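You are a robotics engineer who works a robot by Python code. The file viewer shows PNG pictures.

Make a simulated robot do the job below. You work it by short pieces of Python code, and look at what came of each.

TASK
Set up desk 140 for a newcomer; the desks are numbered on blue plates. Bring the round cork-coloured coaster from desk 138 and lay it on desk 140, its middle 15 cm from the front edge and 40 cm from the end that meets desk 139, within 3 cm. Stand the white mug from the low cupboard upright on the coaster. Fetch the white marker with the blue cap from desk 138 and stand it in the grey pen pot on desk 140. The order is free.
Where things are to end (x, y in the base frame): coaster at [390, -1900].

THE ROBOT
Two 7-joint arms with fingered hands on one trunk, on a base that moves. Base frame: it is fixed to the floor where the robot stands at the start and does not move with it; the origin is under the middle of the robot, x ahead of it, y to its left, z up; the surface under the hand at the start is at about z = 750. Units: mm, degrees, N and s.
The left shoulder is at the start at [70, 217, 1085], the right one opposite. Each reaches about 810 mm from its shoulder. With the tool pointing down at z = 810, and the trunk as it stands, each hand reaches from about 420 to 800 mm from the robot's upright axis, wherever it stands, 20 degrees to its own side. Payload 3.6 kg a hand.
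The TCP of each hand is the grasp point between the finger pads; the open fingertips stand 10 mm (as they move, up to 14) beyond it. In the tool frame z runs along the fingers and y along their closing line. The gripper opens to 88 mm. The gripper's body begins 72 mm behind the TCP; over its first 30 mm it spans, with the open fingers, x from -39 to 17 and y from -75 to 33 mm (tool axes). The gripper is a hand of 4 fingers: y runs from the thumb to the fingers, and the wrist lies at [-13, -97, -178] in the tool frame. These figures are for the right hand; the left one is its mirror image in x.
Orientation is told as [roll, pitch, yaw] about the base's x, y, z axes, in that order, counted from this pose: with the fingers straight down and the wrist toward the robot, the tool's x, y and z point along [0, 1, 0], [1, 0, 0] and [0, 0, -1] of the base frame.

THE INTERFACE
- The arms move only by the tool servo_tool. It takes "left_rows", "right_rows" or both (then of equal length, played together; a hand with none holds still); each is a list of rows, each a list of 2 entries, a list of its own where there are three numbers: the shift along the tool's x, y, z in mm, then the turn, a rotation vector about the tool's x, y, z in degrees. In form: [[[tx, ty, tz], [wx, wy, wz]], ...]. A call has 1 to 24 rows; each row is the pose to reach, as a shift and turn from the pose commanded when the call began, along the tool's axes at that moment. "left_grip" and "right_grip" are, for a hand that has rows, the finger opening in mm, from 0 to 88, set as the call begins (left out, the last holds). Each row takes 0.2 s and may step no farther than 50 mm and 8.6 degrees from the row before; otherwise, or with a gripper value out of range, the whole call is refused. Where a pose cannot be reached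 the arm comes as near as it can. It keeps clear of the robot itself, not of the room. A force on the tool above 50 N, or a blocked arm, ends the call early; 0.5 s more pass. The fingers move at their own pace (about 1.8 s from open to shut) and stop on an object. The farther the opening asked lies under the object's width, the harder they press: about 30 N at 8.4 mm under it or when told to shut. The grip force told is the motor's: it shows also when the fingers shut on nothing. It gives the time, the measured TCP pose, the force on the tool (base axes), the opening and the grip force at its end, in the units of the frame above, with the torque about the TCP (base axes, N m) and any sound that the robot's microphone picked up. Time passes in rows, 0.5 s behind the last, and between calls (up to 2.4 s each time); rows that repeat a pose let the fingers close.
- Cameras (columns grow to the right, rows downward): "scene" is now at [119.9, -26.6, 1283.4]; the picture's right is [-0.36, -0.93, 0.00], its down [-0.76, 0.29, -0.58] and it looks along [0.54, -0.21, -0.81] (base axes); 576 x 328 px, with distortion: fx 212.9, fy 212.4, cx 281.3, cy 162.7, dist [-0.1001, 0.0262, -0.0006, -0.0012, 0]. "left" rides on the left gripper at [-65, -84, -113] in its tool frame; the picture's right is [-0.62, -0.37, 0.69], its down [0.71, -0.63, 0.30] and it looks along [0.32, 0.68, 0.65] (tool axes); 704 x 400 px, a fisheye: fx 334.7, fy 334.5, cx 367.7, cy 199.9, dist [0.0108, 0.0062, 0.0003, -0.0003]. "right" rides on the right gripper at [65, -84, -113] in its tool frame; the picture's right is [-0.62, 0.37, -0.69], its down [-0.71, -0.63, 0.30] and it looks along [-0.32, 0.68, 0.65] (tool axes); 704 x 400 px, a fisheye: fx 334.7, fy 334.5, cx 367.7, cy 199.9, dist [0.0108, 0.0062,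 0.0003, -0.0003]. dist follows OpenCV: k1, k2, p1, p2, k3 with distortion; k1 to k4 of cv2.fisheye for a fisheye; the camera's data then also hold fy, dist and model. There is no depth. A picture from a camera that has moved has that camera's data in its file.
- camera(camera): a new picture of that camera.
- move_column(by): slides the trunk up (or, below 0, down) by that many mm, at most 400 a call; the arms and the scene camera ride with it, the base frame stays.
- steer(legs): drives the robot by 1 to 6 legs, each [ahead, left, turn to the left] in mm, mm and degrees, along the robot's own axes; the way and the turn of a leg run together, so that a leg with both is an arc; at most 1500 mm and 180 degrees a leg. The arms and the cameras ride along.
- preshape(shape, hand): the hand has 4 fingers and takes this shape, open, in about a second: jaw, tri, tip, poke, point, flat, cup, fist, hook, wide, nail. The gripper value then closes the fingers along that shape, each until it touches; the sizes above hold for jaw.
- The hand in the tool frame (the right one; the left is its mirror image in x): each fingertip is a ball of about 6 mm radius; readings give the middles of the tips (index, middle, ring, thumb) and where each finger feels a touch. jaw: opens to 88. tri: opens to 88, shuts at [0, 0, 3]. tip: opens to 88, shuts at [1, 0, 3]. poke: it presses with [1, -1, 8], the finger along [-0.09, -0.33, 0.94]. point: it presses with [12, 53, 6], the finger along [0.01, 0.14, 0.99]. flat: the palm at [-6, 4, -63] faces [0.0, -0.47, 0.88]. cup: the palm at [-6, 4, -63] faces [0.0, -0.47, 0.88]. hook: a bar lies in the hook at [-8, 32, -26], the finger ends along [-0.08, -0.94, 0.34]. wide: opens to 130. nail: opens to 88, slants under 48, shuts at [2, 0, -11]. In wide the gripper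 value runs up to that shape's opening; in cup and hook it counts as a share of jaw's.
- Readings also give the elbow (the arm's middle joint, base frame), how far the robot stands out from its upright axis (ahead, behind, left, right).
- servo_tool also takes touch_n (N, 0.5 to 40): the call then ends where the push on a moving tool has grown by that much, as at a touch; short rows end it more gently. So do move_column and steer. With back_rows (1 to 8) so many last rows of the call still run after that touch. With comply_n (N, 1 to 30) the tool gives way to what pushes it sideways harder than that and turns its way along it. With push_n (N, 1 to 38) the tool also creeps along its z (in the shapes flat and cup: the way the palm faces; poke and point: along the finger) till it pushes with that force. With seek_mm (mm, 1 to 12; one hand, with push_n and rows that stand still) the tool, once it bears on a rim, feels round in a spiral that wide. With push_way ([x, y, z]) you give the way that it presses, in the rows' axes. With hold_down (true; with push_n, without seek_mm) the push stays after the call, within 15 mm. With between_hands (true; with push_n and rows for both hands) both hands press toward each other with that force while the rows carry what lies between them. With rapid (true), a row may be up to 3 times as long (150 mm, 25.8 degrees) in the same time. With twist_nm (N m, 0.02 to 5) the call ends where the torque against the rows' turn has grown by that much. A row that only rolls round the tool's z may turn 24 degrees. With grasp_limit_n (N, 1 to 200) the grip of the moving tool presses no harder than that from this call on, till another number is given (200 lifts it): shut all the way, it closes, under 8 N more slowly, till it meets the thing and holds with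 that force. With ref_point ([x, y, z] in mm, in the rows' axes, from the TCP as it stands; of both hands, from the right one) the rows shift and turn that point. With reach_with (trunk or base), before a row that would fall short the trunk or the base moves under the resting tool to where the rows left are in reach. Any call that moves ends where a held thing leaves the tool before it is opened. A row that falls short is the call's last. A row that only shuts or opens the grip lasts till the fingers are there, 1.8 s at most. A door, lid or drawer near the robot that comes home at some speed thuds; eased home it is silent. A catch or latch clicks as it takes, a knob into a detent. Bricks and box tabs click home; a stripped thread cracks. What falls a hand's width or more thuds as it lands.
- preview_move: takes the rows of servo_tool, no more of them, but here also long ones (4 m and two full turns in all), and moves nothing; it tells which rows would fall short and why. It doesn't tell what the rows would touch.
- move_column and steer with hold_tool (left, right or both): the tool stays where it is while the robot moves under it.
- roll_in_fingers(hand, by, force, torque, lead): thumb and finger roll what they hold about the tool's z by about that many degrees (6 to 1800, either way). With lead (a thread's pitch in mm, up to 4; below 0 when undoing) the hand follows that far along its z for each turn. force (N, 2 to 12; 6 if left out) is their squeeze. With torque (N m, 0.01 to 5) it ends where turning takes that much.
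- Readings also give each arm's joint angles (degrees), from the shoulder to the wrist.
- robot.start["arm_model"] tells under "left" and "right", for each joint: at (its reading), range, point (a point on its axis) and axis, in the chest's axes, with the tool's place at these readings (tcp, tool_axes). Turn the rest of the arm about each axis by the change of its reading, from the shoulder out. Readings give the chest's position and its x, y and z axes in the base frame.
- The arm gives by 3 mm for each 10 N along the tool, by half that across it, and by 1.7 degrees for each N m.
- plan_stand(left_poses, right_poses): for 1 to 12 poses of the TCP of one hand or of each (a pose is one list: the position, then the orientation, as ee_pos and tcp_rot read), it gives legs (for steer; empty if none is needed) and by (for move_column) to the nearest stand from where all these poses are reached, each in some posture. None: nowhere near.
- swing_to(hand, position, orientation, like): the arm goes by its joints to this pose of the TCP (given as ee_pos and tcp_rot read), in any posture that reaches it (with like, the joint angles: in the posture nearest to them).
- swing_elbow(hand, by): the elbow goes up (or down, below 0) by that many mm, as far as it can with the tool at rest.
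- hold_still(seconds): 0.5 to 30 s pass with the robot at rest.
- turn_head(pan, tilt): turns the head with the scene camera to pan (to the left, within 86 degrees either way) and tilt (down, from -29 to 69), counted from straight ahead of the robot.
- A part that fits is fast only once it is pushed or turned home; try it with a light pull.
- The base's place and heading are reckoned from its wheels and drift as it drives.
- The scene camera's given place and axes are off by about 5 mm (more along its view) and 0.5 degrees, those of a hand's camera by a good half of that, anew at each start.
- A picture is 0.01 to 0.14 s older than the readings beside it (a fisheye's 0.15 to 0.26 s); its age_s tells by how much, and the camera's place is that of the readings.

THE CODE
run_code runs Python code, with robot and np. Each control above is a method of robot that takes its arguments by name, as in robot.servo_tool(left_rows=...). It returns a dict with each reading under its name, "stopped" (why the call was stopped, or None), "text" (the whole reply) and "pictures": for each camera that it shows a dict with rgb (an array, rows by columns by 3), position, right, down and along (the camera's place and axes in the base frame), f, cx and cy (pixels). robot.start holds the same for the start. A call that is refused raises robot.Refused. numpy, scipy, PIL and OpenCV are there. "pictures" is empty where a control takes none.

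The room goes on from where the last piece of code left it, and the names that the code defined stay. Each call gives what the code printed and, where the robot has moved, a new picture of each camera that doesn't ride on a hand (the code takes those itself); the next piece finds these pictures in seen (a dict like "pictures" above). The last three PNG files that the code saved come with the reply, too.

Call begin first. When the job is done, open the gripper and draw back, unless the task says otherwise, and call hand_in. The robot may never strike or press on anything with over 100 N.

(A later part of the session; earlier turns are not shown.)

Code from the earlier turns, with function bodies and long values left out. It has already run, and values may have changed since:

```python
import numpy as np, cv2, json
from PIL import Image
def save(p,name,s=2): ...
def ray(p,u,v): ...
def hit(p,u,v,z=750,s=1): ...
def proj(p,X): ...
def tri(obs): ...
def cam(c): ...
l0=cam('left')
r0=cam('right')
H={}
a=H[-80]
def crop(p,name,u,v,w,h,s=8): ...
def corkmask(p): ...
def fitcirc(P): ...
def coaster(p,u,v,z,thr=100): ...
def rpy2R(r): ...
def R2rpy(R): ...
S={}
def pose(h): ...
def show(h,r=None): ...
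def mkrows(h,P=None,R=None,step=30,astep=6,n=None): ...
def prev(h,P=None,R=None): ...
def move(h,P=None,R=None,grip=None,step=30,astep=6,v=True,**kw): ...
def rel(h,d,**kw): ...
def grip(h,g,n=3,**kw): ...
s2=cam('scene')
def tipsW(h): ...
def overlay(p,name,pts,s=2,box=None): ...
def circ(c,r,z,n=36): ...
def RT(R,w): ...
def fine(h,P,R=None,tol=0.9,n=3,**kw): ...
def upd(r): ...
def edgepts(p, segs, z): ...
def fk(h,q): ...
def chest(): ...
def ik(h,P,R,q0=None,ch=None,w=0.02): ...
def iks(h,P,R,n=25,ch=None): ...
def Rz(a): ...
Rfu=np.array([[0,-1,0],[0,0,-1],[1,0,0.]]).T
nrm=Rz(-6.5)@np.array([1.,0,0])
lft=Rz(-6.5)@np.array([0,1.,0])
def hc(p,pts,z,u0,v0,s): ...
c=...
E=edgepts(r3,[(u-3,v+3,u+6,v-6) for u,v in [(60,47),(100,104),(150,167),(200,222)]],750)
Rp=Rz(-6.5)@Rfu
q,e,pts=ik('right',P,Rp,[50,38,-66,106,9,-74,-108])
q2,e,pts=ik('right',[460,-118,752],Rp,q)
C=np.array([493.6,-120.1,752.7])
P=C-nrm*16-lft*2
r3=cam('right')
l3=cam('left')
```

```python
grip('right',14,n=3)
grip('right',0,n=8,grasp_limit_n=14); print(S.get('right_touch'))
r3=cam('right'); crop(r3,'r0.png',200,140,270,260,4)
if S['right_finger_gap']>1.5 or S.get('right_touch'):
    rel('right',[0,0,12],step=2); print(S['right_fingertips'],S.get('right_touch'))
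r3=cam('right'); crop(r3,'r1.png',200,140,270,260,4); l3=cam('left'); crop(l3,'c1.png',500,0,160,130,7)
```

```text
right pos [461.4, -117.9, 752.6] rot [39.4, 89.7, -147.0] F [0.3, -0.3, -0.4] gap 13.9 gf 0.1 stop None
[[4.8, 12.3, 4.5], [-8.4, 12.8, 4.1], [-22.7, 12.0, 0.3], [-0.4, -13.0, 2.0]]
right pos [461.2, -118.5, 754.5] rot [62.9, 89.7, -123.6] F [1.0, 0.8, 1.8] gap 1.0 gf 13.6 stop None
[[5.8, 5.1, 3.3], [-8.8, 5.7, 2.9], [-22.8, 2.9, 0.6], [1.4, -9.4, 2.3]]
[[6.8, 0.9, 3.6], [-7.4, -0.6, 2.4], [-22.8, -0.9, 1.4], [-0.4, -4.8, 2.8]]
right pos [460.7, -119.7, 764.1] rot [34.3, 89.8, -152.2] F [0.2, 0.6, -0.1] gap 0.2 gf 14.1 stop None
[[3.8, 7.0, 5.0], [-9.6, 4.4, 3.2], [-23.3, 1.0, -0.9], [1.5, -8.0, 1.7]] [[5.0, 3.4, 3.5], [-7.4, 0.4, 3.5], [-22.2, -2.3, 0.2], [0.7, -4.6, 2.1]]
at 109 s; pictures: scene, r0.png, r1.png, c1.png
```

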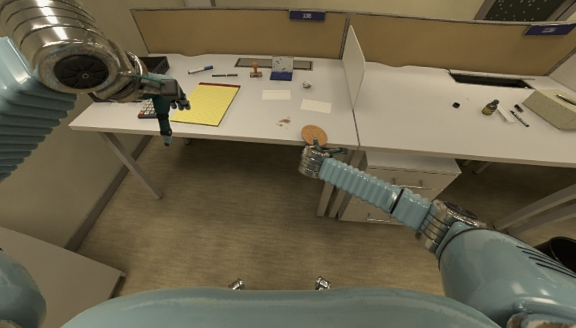

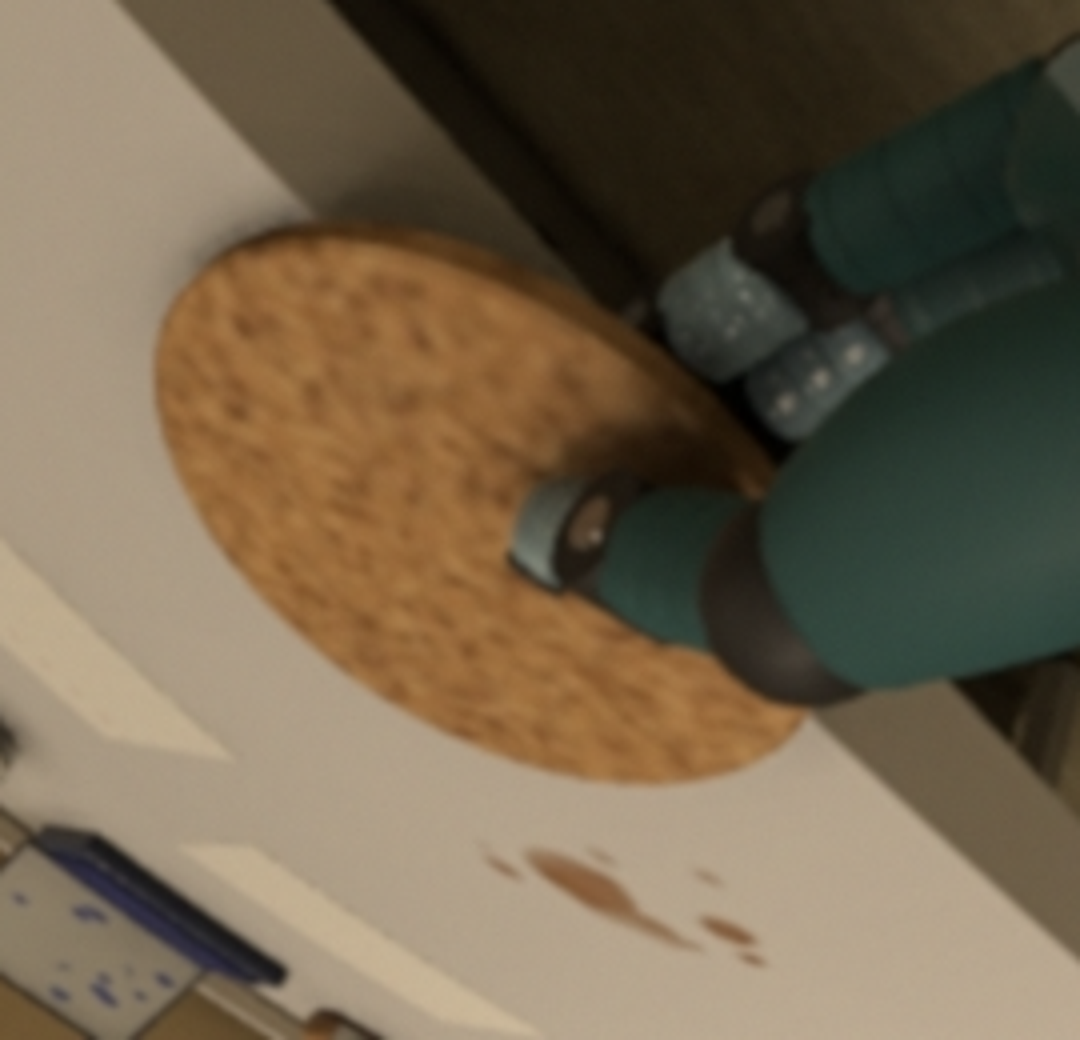

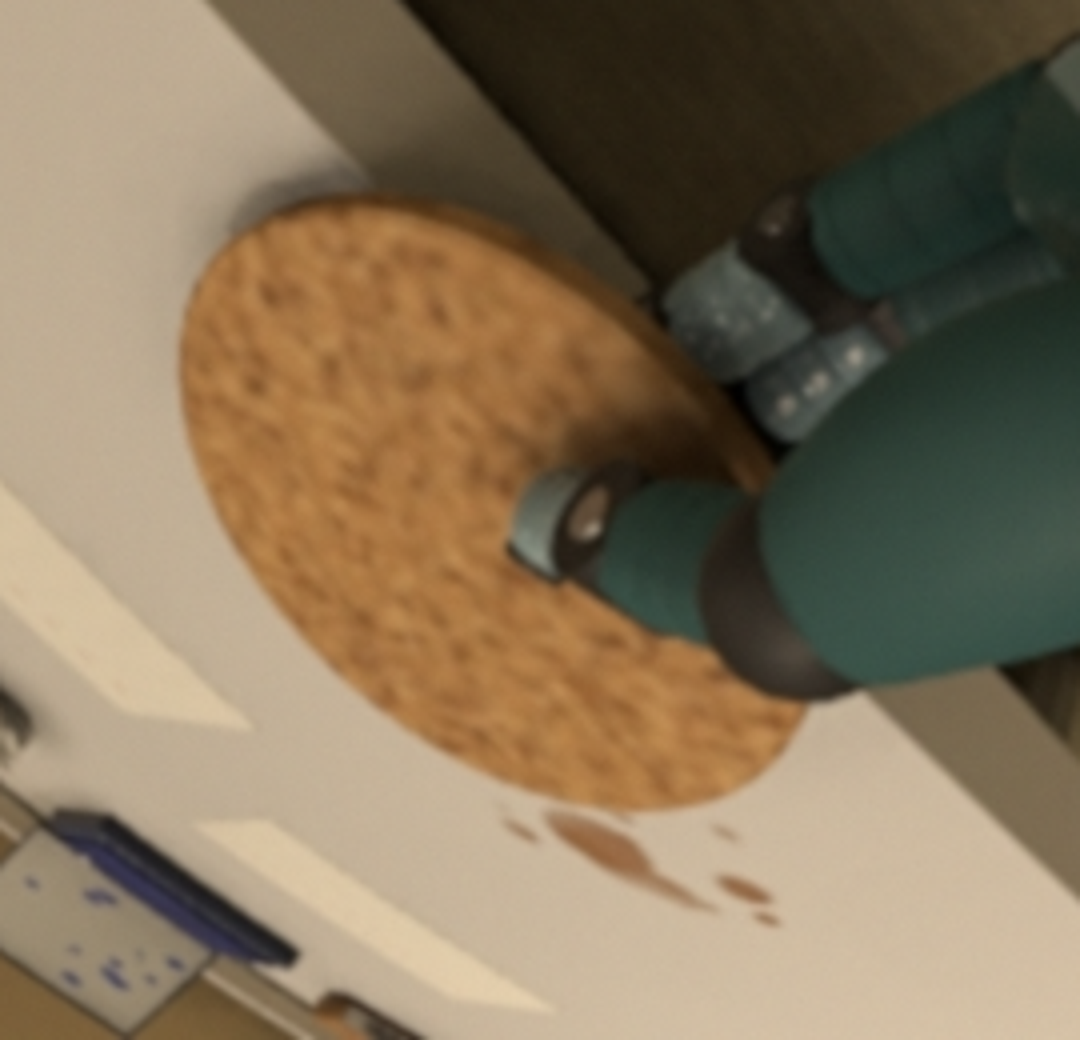

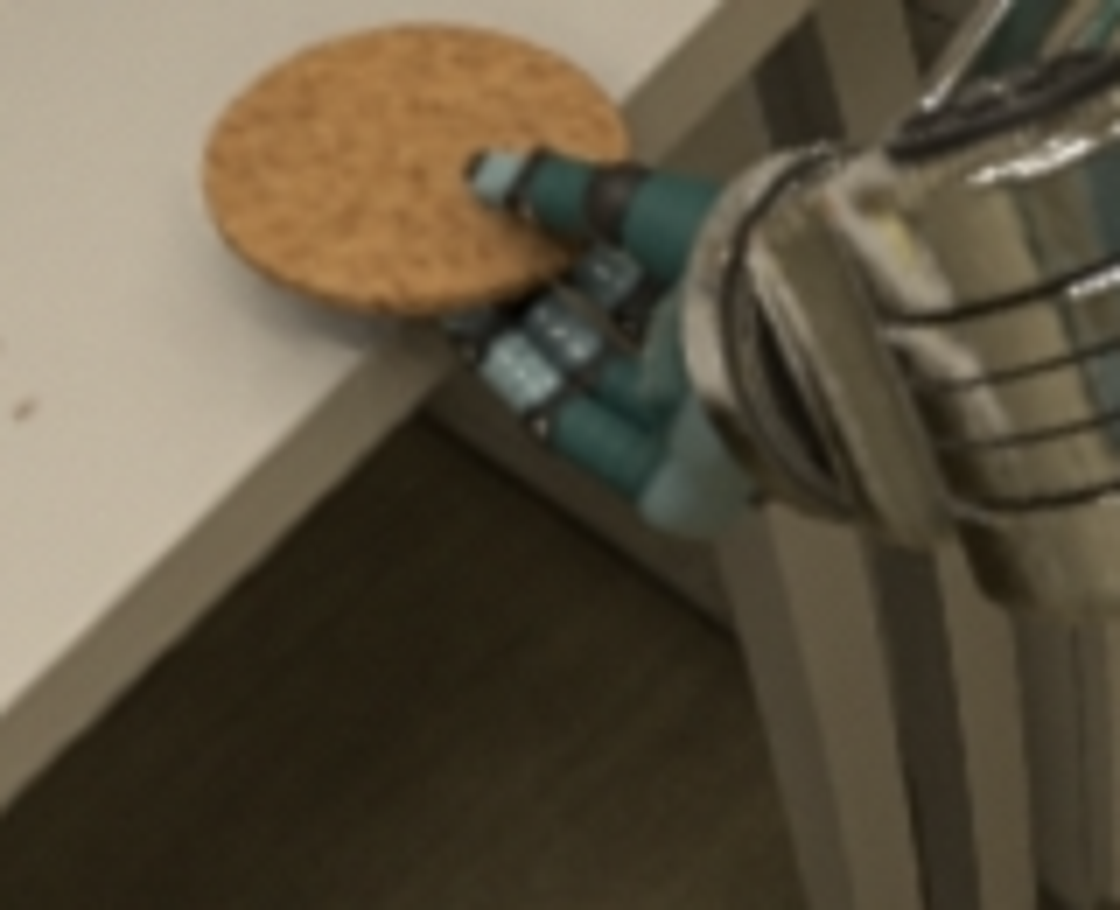

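```python
rel('right',[0,0,40],step=5)
rel('right',nrm*50,step=8)
ra=cam('right'); crop(ra,'r0.png',200,140,270,260,4)
upd(robot.hold_still(seconds=25)); show('right'); print(S['right_fingertips'],S.get('right_touch'))
r3=cam('right'); crop(r3,'r1.png',200,140,270,260,4)
```

```text
right pos [461.0, -119.5, 805.5] rot [36.7, 89.9, -149.6] F [0.2, -0.3, -0.1] gap 0.7 gf 13.8 stop None
right pos [510.2, -124.4, 804.8] rot [44.1, 89.8, -142.3] F [0.5, 0.2, -1.7] gap 1.4 gf 14.3 stop None
right pos [509.9, -124.0, 804.9] rot [38.8, 89.8, -147.7] F [0.1, 0.4, -0.2] gap 0.1 gf 13.7 stop None
[[5.8, 6.3, 2.8], [-8.5, 5.3, 3.9], [-22.8, 2.5, 0.2], [0.9, -8.1, 3.1]] [[5.7, 2.7, 2.4], [-7.9, 1.3, 3.7], [-21.7, -1.2, 0.6], [0.1, -3.2, 3.1]]
at 138 s; pictures: scene, r0.png, r1.png
```

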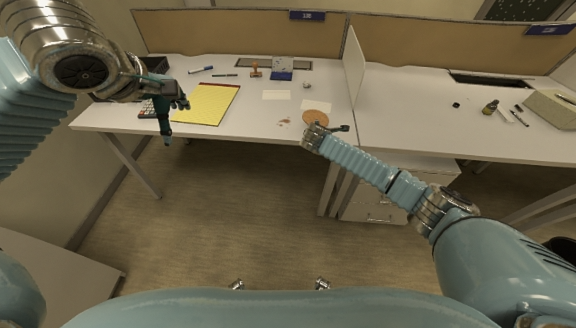

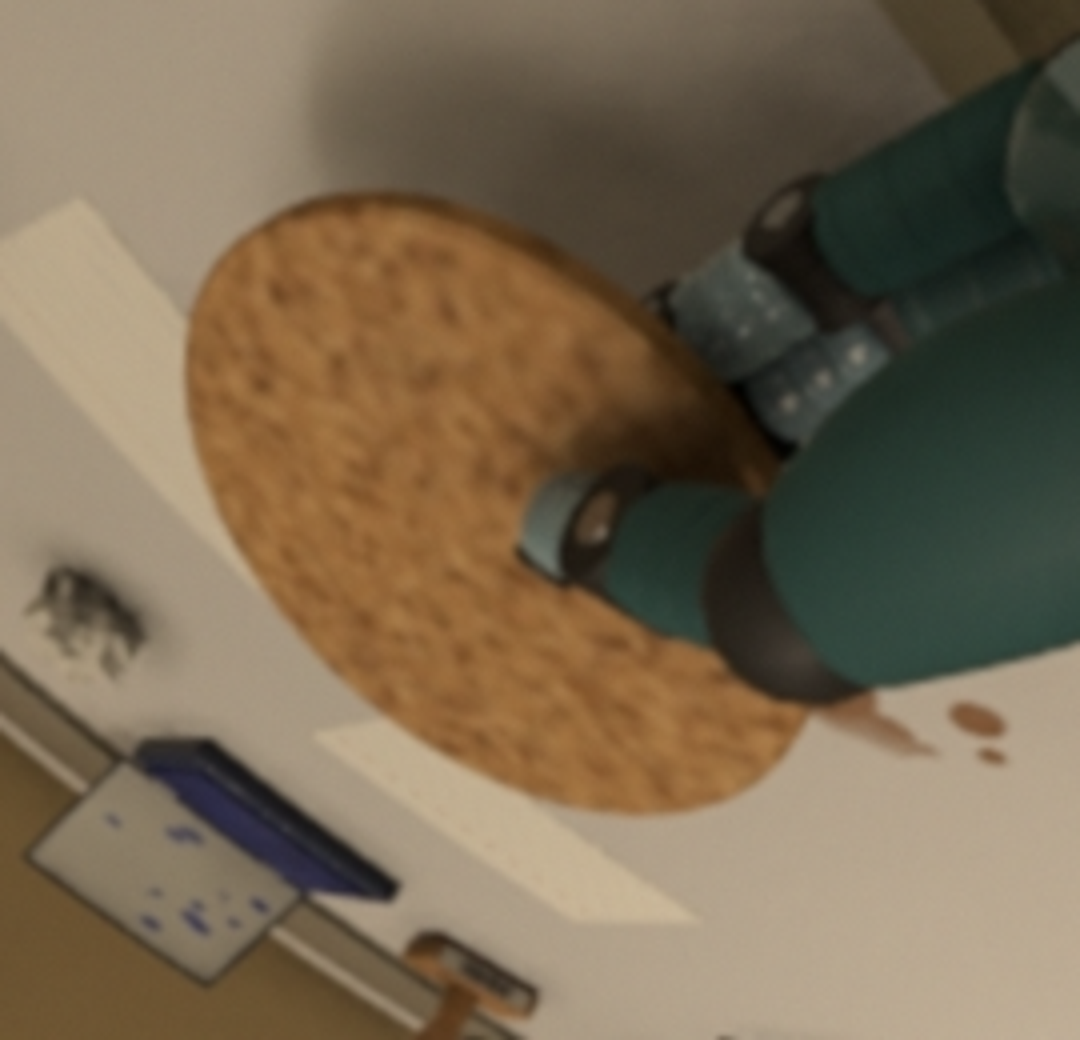

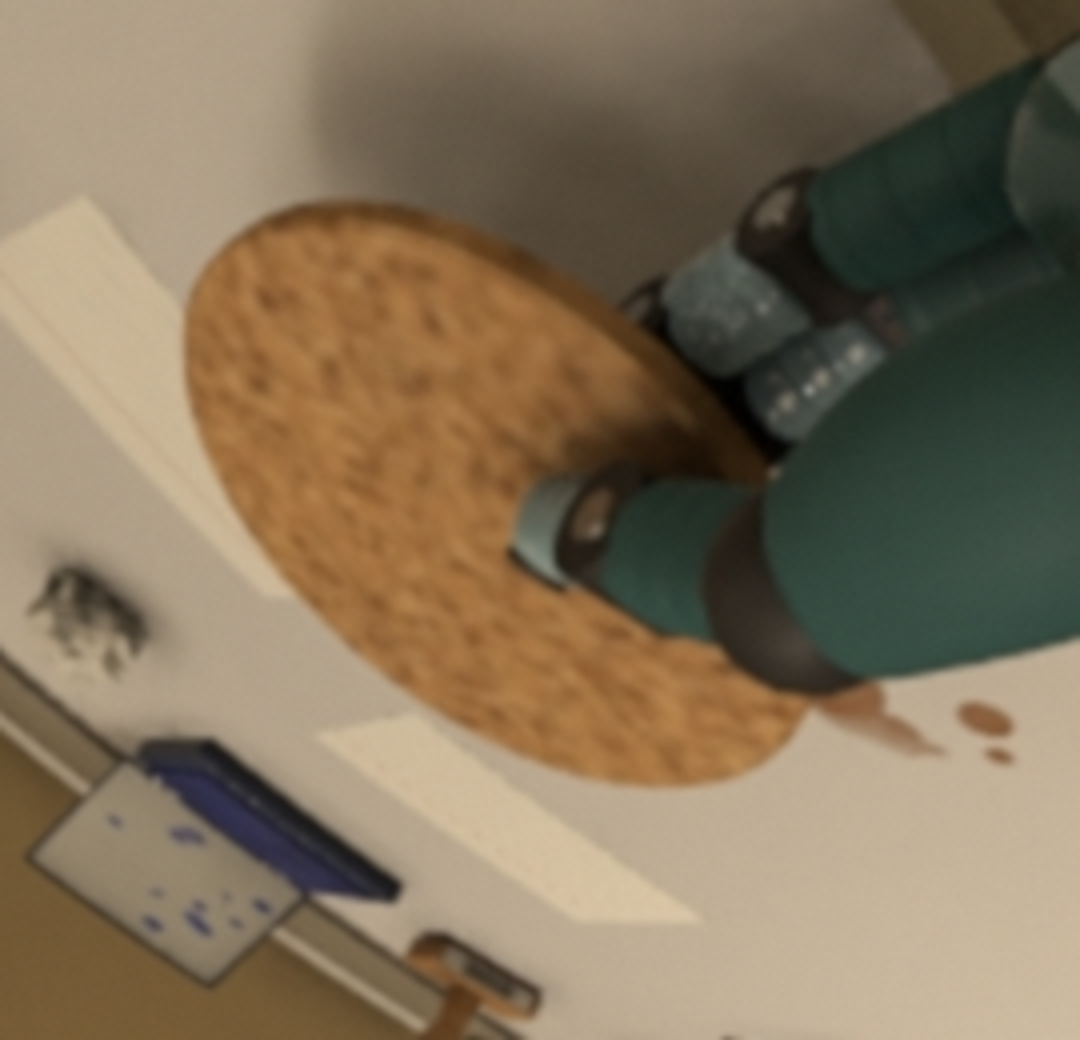

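```python
move('right',[340,-130,860],step=20)
upd(robot.turn_head(pan=0,tilt=38))
r=upd(robot.steer(legs=[[-200,0,0],[0,0,-80],[750,0,0]])); print(S['robot x, y, heading'],S['stopped'],S['stands out']); show('right'); print(S.get('right_touch'))
m1=cam('scene'); save(m1,'s1.png',3); r3=cam('right'); save(r3,'r1.png'); l3=cam('left'); save(l3,'l1.png')
```

```text
right pos [340.3, -129.2, 858.3] rot [46.5, 89.9, -139.7] F [-0.1, 0.5, -0.4] gap 0.1 gf 14.3 stop None
[-278.2, -731.9, -80.8] None [552.0, 330.0, 530.0, 464.0]
right pos [-320.7, -1283.5, 858.6] rot [-7.9, 90.1, 84.9] F [-0.4, 0.3, 0.4] gap 0.7 gf 14.4 stop None
[[6.5, 2.8, 2.1], [-8.7, 1.2, 3.1], [-21.7, -0.8, -0.5], [-0.2, -3.8, 2.4]]
at 163 s; pictures: scene, s1.png, r1.png, l1.png
```

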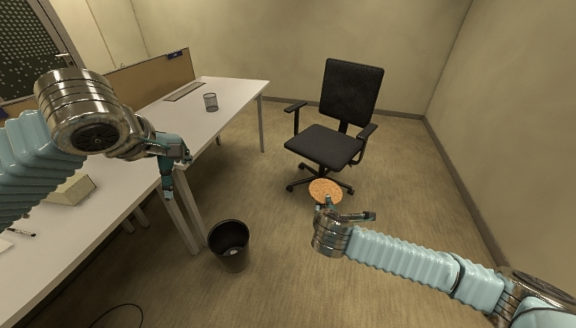

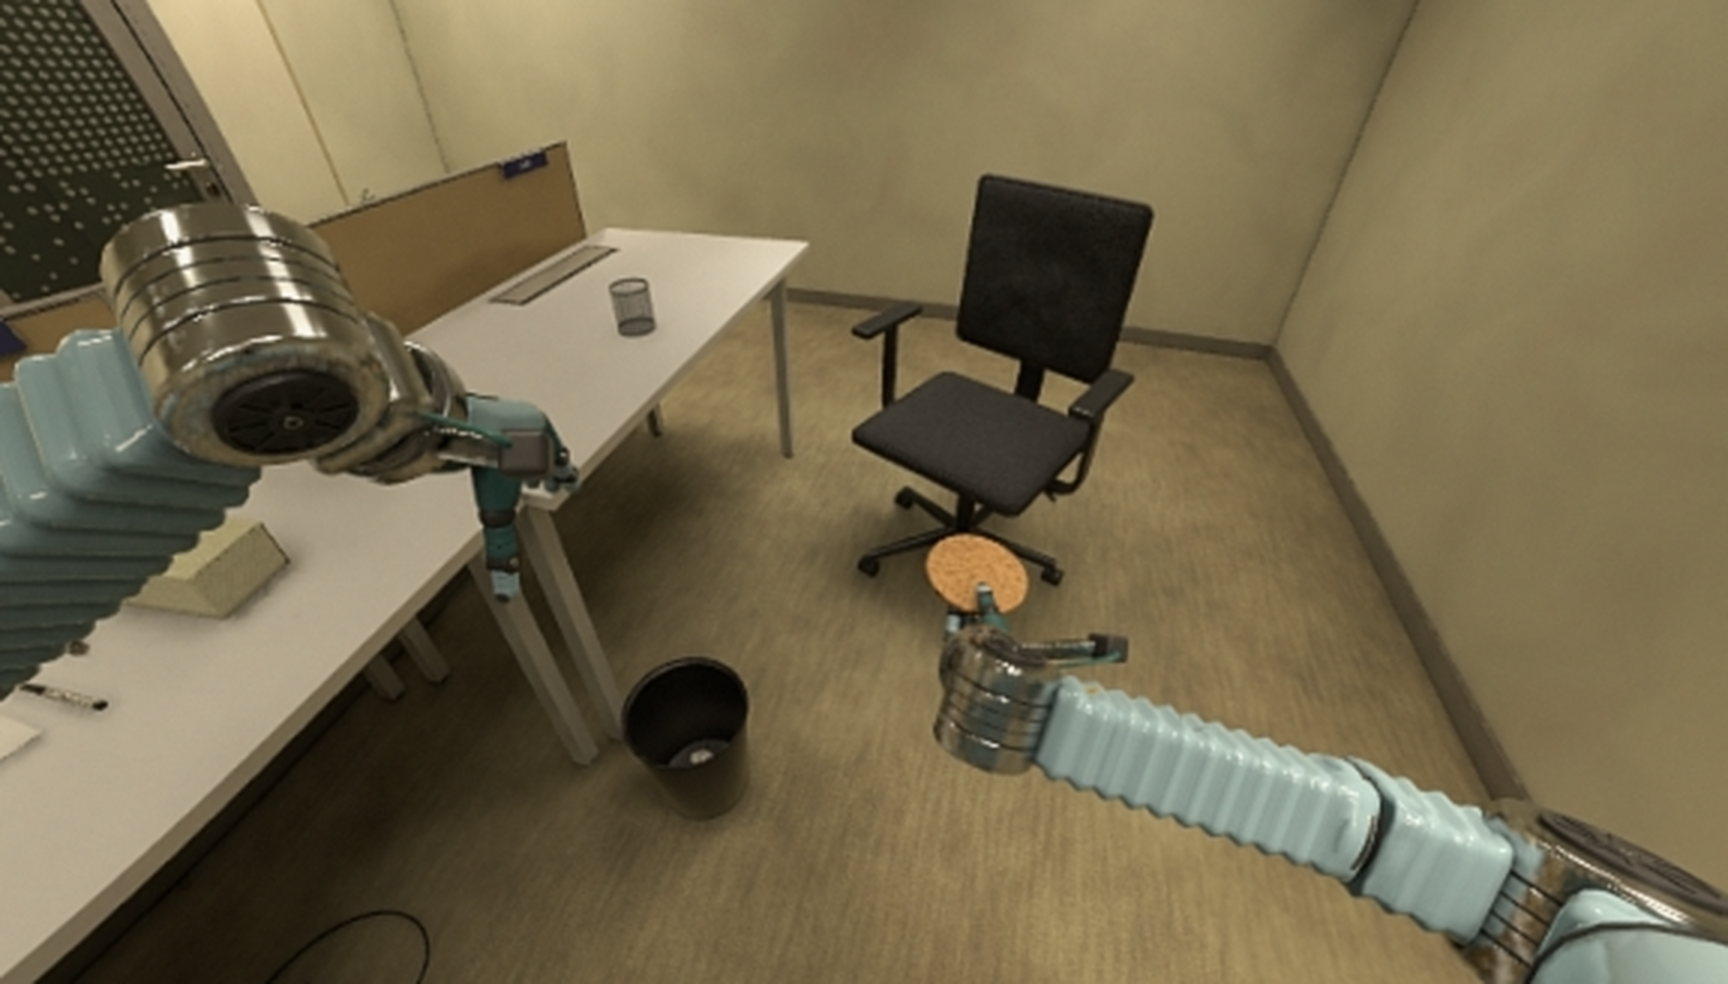

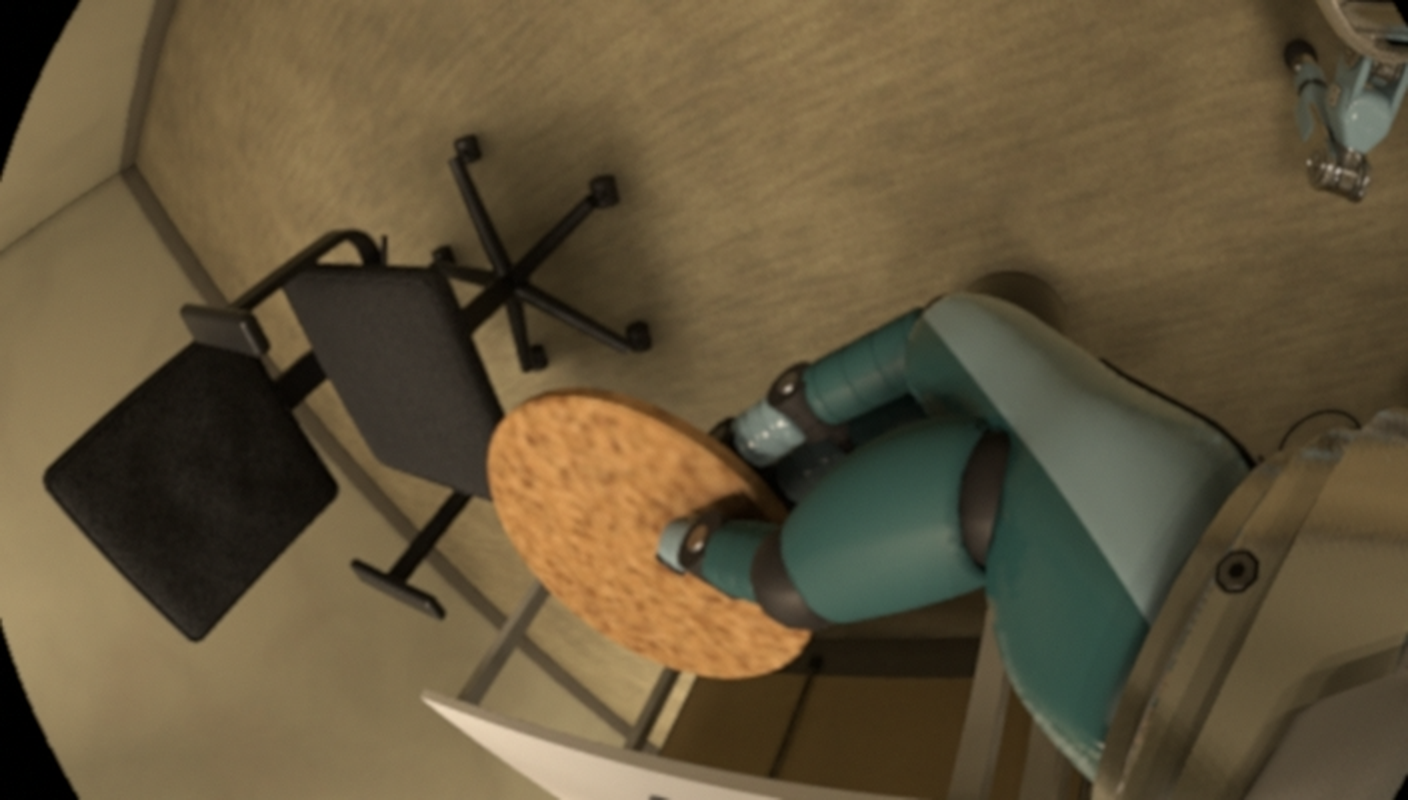

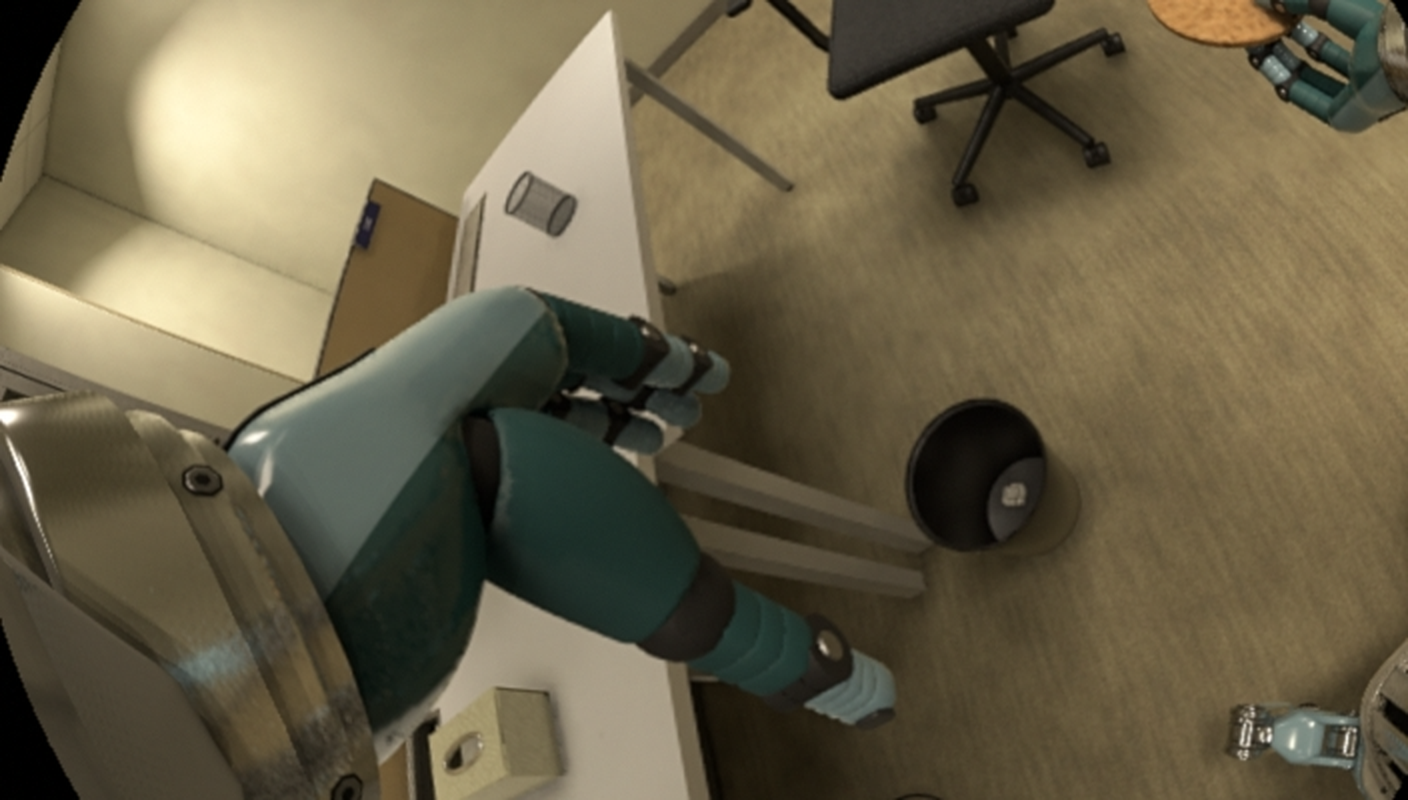

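```python
print('wheels r',[hit(r3,u,v,28,2) for u,v in [(467,149),(603,190),(637,336),(535,358)]])
print('wheels l',[hit(l3,u,v,28,2) for u,v in [(1113,45),(1096,155),(964,194),(924,111)]])
print('wheels s',[hit(m1,u,v,28,3) for u,v in [(1052,574),(868,566),(905,498)]])
print('seat corner',tri([(m1,855,435,3),(l3,836,92,2),(a,983,470,3)]))
print('seat corner2',tri([(m1,1012,508,3),(a,1108,508,3)]))
print('arm L front',tri([(m1,858,331,3),(a,985,401,3),(r3,438,612,2)]))
print('arm R front',tri([(m1,1080,413,3),(a,1152,437,3),(r3,262,345,2)]))
print('back top',tri([(m1,985,178,3),(a,1063,301,3)]),tri([(m1,1150,208,3),(a,1178,315,3)]))
for z in (260,300,340):
    print(z,fitcirc(np.array([hit(m1,u,v,z,3) for u,v in [(622,720),(690,657),(748,703),(725,748),(668,769),(645,677)]])),fitcirc(np.array([hit(l3,u,v,z,2) for u,v in [(906,480),(980,399),(1047,465),(1020,530),(965,552),(925,425)]])))
print('far corner',tri([(m1,808,242,3),(l3,611,10,2),(a,934,348,3)]))
print('near corner',tri([(m1,553,502,3),(a,855,460,3),(c if False else H[-45],1268,568,3)]))
print('pot bottom',tri([(m1,637,326,3),(l3,563,217,2),(a,848,386,3)]),'top',tri([(m1,630,285,3),(l3,519,192,2),(a,848,359,3)]))
print('legs',hit(m1,585,760,0,3),hit(m1,620,738,0,3),hit(m1,788,457,0,3))
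bx=np.array(S['robot x, y, heading'][:2]+[0]); hd=S['robot x, y, heading'][2]
for nm,p,u,v in [('l',l3,1230,730),('r',r3,1325,185),('r2',r3,1295,45)]:
    print(nm,[Rz(-hd)@(hit(p,u,v,z,2)-bx) for z in (40,100)])
```

```text
wheels r [array([ -633.2, -2162.2,    28. ]), array([ -395.8, -1956.7,    28. ]), array([ -127.6, -2124.6,    28. ]), array([ -199.2, -2433.5,    28. ])]
wheels l [array([ -627.2, -2162.5,    28. ]), array([ -387.3, -1960.8,    28. ]), array([ -118.4, -2129.3,    28. ]), array([ -194.6, -2441.5,    28. ])]
wheels s [array([ -633.4, -2197.1,    28. ]), array([ -116.1, -2150.4,    28. ]), array([ -193.3, -2474.5,    28. ])]
seat corner (array([  -66.5, -2156.8,   456.8]), [np.float64(7.9), np.float64(15.2), np.float64(17.4)])
seat corner2 (array([ -436.5, -1940.4,   457.9]), [np.float64(4.2), np.float64(4.2)])
arm L front (array([  -47.6, -2340.8,   649.1]), [np.float64(5.1), np.float64(9.3), np.float64(10.1)])
arm R front (array([ -534.9, -1982.7,   671.5]), [np.float64(5.8), np.float64(12.9), np.float64(15.8)])
back top (array([ -330.5, -2674.4,   965. ]), [np.float64(10.9), np.float64(10.9)]) (array([ -659.3, -2326.1,   990.4]), [np.float64(11.2), np.float64(11.2)])
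260 (array([  146.6, -1486.2]), np.float64(118.40992017901043)) (array([  142.4, -1470.8]), np.float64(118.19168467634373))
300 (array([  131.3, -1462.7]), np.float64(113.896056834722)) (array([  131.8, -1452.2]), np.float64(112.92936567915798))
340 (array([  116. , -1439.1]), np.float64(109.38219349043956)) (array([  121.2, -1433.5]), np.float64(107.6670466820119))
far corner (array([  155.3, -2748.2,   736.7]), [np.float64(3.9), np.float64(20.7), np.float64(16.9)])
near corner (array([  295. , -1517.4,   731.7]), [np.float64(13.4), np.float64(5.7), np.float64(10.7)])
pot bottom (array([  402.2, -2082.8,   745. ]), [np.float64(3.3), np.float64(16.9), np.float64(16.9)]) top (array([  408. , -2102. ,   831.4]), [np.float64(1.5), np.float64(14.2), np.float64(14.5)])
legs [  421.6 -1474.4     0. ] [  366.9 -1539.9     0. ] [  239.8 -2677.7     0. ]
l [array([268.2, 260.7,  40. ]), array([272.3, 253.6, 100. ])]
r [array([253.4, 327.5,  40. ]), array([264.4, 293.7, 100. ])]
r2 [array([204.5, 136.7,  40. ]), array([218.7, 115.6, 100. ])]
at 163 s; pictures: none, as the robot has not moved
```

```python
print(tri([(s2,715,850,3),(l0,1255,703,2)]),tri([(s2,967,848,3),(r0,138,725,2)]))
def B2W(P):
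    x,y,h=S['robot x, y, heading']; return Rz(h)@np.array(P,float)+[x,y,0]
def W2B(P):
    x,y,h=S['robot x, y, heading']; return Rz(-h)@(np.array(P,float)-[x,y,0])
def hd(): return S['robot x, y, heading'][2]
pl,Rl=pose('left'); plB=W2B(pl); RlB=Rz(-hd())@Rl
prev('left',B2W([440,200,930]),Rz(hd())@rpy2R([0,40,0]))
move('left',B2W([440,200,930]),Rz(hd())@rpy2R([0,40,0]),step=20,astep=4)
l4=cam('left'); save(l4,'l1.png'); print(W2B(l4['position']))
```

```text
(array([295.1, 183.6, 303.7]), [np.float64(2.7), np.float64(2.7)]) (array([ 299.7, -180.4,  282.2]), [np.float64(5.2), np.float64(5.2)])
every row is in reach
left fingertips at the last pose, as now bent (base frame): [[-9.0, -1171.0, 897.0], [4.0, -1169.0, 895.0], [19.0, -1169.0, 897.0], [-16.0, -1096.0, 961.0]]
left pos [-10.0, -1133.1, 927.7] rot [0.0, 40.2, -80.8] F [-0.7, -0.4, 0.5] gap 87.6 gf 0.1 stop None
[ 448.3  134.  1068.6]
at 165 s; pictures: scene, l1.png
```

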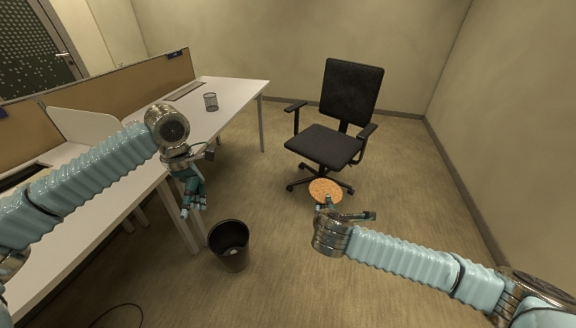

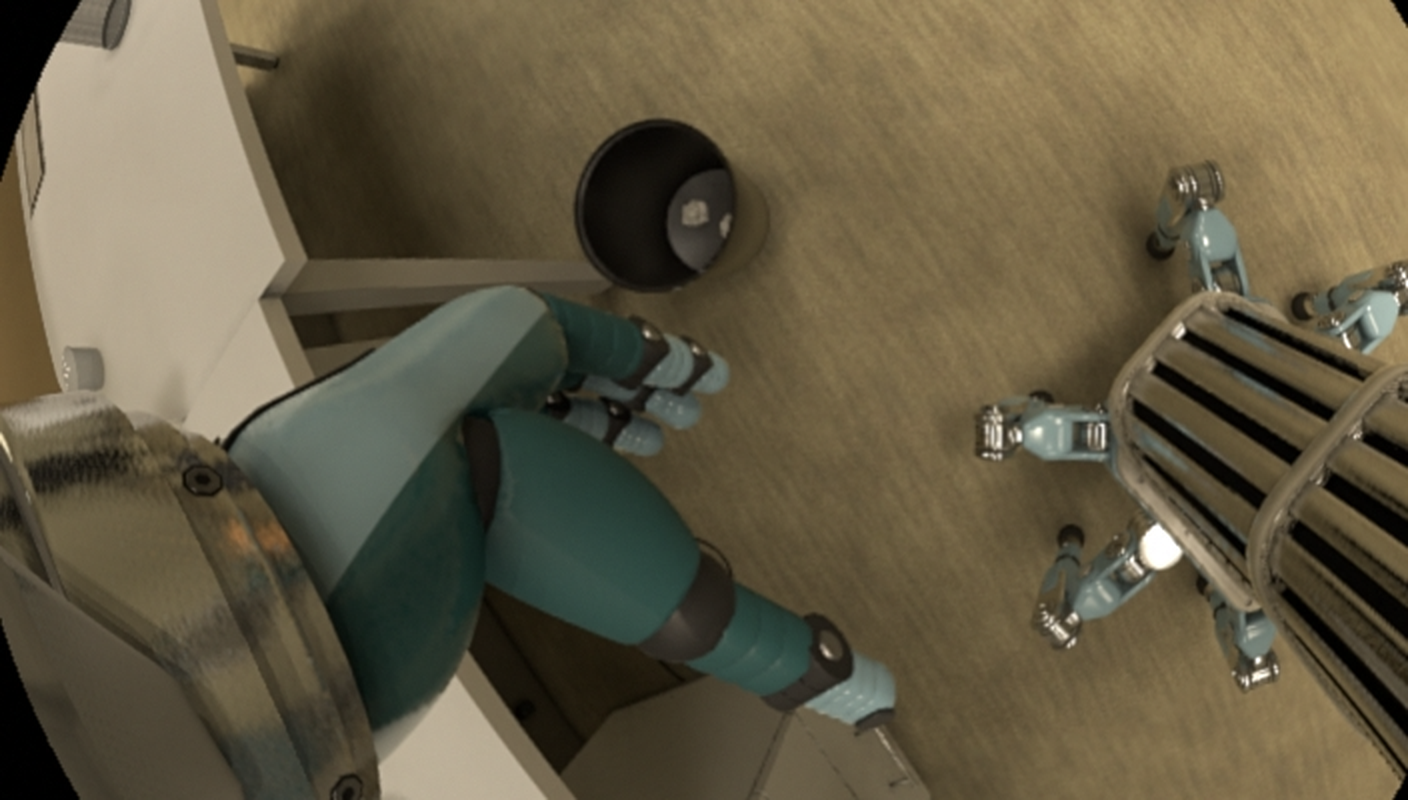

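```python
for nm,u,v,z in [('FLknee',980,432,295),('FRknee',1192,168,295),('MLknee',1042,640,295),('RLknee',1258,686,295),('FLfoot',1042,400,20),('FRfoot',1160,246,20),('MLfoot',1071,537,20),('MRfoot',1305,305,20),('col1',1115,410,400),('col2',1205,295,400)]:
    print(nm,W2B(hit(l4,u,v,z,2)))
for z in (280,300,320):
    print(z,fitcirc(np.array([hit(l4,u,v,z,2) for u,v in [(575,208),(658,119),(738,200),(660,293),(600,143),(716,262)]])))
print('corner140',hit(l4,284,261,750,2),hit(l4,262,296,750,2),hit(l4,200,10,750,2))
print(tri([(l4,284,261,2),(m1,553,502,3)]))
def plan(stand,name='map.png',extra=[]):
    im=np.full((900,900,3),255,np.uint8); f=lambda p:(int(450-(p[1]+1750)*0.45),int(450-(p[0]+50)*0.45))
    def C(p,r,c,t=1): cv2.circle(im,f(p),int(r*.45),c,t)
    def L(ps,c): cv2.polylines(im,[np.array([f(p) for p in ps])],False,c,2)
    C(BIN,115,(0,0,0),2)
    for w in WH: C(w,32,(0,0,0),2); L([w,(-355,-2237)],(90,90,90))
    L([(-66,-2150),(-436,-1935),(-640,-2290),(-270,-2500),(-66,-2150)],(0,0,200)); L([(-535,-1980),(-650,-2180)],(0,150,0))
    L([(400,-900),(335,-1490),(285,-1487),(155,-2750)],(150,80,0)); C((390,-1900),50,(200,100,0),2); C((405,-2090),42,(100,100,100),2); C((367,-1540),25,(0,0,0))
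    x,y,h=stand; T=lambda p:(Rz(h)@np.r_[p,0])[:2]+[x,y]
    for k in [(297,182),(297,-182),(0,365),(0,-365),(-297,182),(-297,-182)]:
        C(T(k),32,(255,0,0),2); L([T(k),T((0,0))],(255,0,0))
    C((x,y),385,(255,180,180)); C((x,y),320,(255,180,180))
    Image.fromarray(im).save(name)
BIN=(131,-1457); WH=[(-392,-1960),(-123,-2128),(-630,-2162),(-197,-2437),(-510,-2460)]
plan((-330,-1610,-35))
```

```text
FLknee [292.6 226.1 295. ]
FRknee [ 312.2 -175.8  295. ]
MLknee [ 34.5 357.2 295. ]
RLknee [-266.6  190.3  295. ]
FLfoot [200.9 154.1  20. ]
FRfoot [ 224.4 -153.1   20. ]
MLfoot [ -0.4 275.7  20. ]
MRfoot [ -28.4 -275.6   20. ]
col1 [227.7 101.1 400. ]
col2 [237.3 -48.6 400. ]
280 (array([  133.3, -1454.5]), np.float64(114.60833127175535))
300 (array([  128.1, -1446.8]), np.float64(111.70170354484719))
320 (array([  122.8, -1439.2]), np.float64(108.79507581794712))
corner140 [  256.7 -1469.8   750. ] [  299.5 -1472.9   750. ] [  220.2 -1782.4   750. ]
(array([  225.6, -1440.3,   784. ]), [np.float64(3.4), np.float64(3.4)])
at 165 s; pictures: map.png
```

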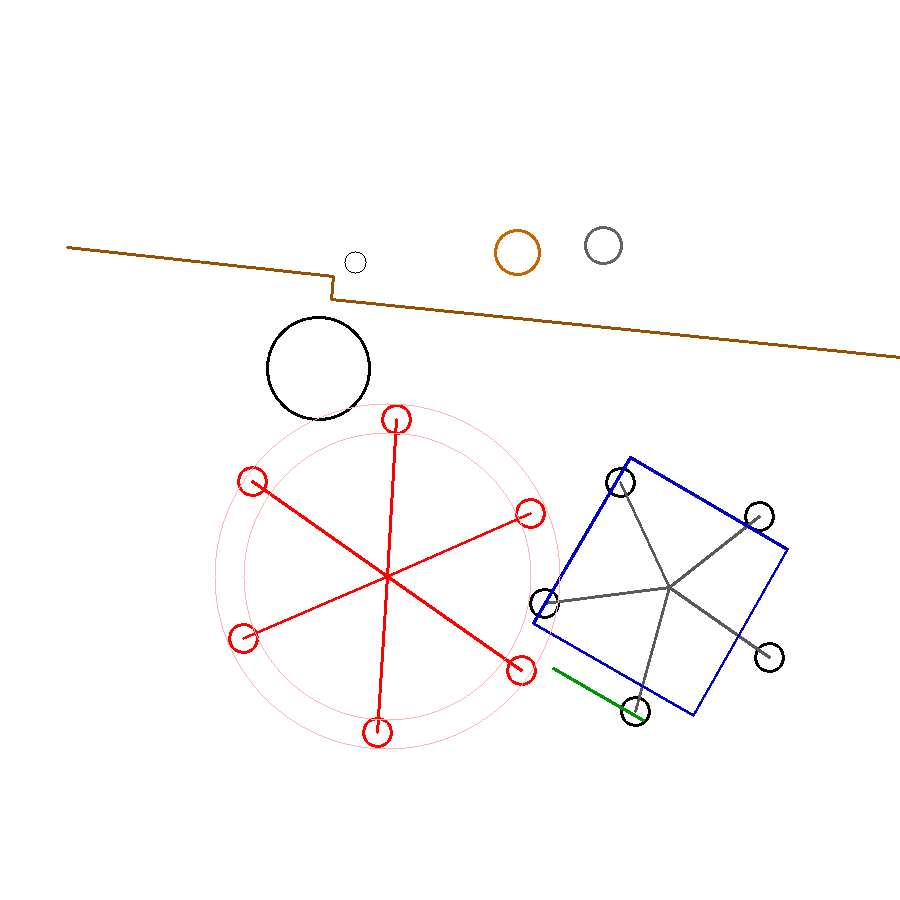

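```python
def goto(x,y,h=None,**kw):
    d=W2B([x,y,0]); legs=[]
    if np.hypot(d[0],d[1])>3: legs.append([float(d[0]),float(d[1]),0])
    if h is not None:
        t=(h-hd()+180)%360-180
        if abs(t)>0.4: legs.append([0,0,float(t)])
    r=upd(robot.steer(legs=legs,**kw)); print(S['robot x, y, heading'],S['stopped'],S['stands out']); return r
goto(-690,-1340,-35); show('right'); print(S.get('right_touch'))
upd(robot.turn_head(pan=0,tilt=45))
m2=cam('scene'); save(m2,'s1.png',3); r3=cam('right'); save(r3,'r1.png'); l4=cam('left'); save(l4,'l1.png')
```

```text
[-690.2, -1342.1, -34.7] None [552.0, 320.0, 501.0, 463.0]
right pos [-321.4, -1755.7, 858.1] rot [3.6, 89.8, 142.7] F [0.2, 1.0, -1.4] gap 0.9 gf 13.9 stop None
[[8.4, 1.6, 3.1], [-8.7, 0.7, 2.7], [-22.5, 0.2, 0.0], [1.0, -4.0, 1.6]]
at 179 s; pictures: scene, s1.png, r1.png, l1.png
```

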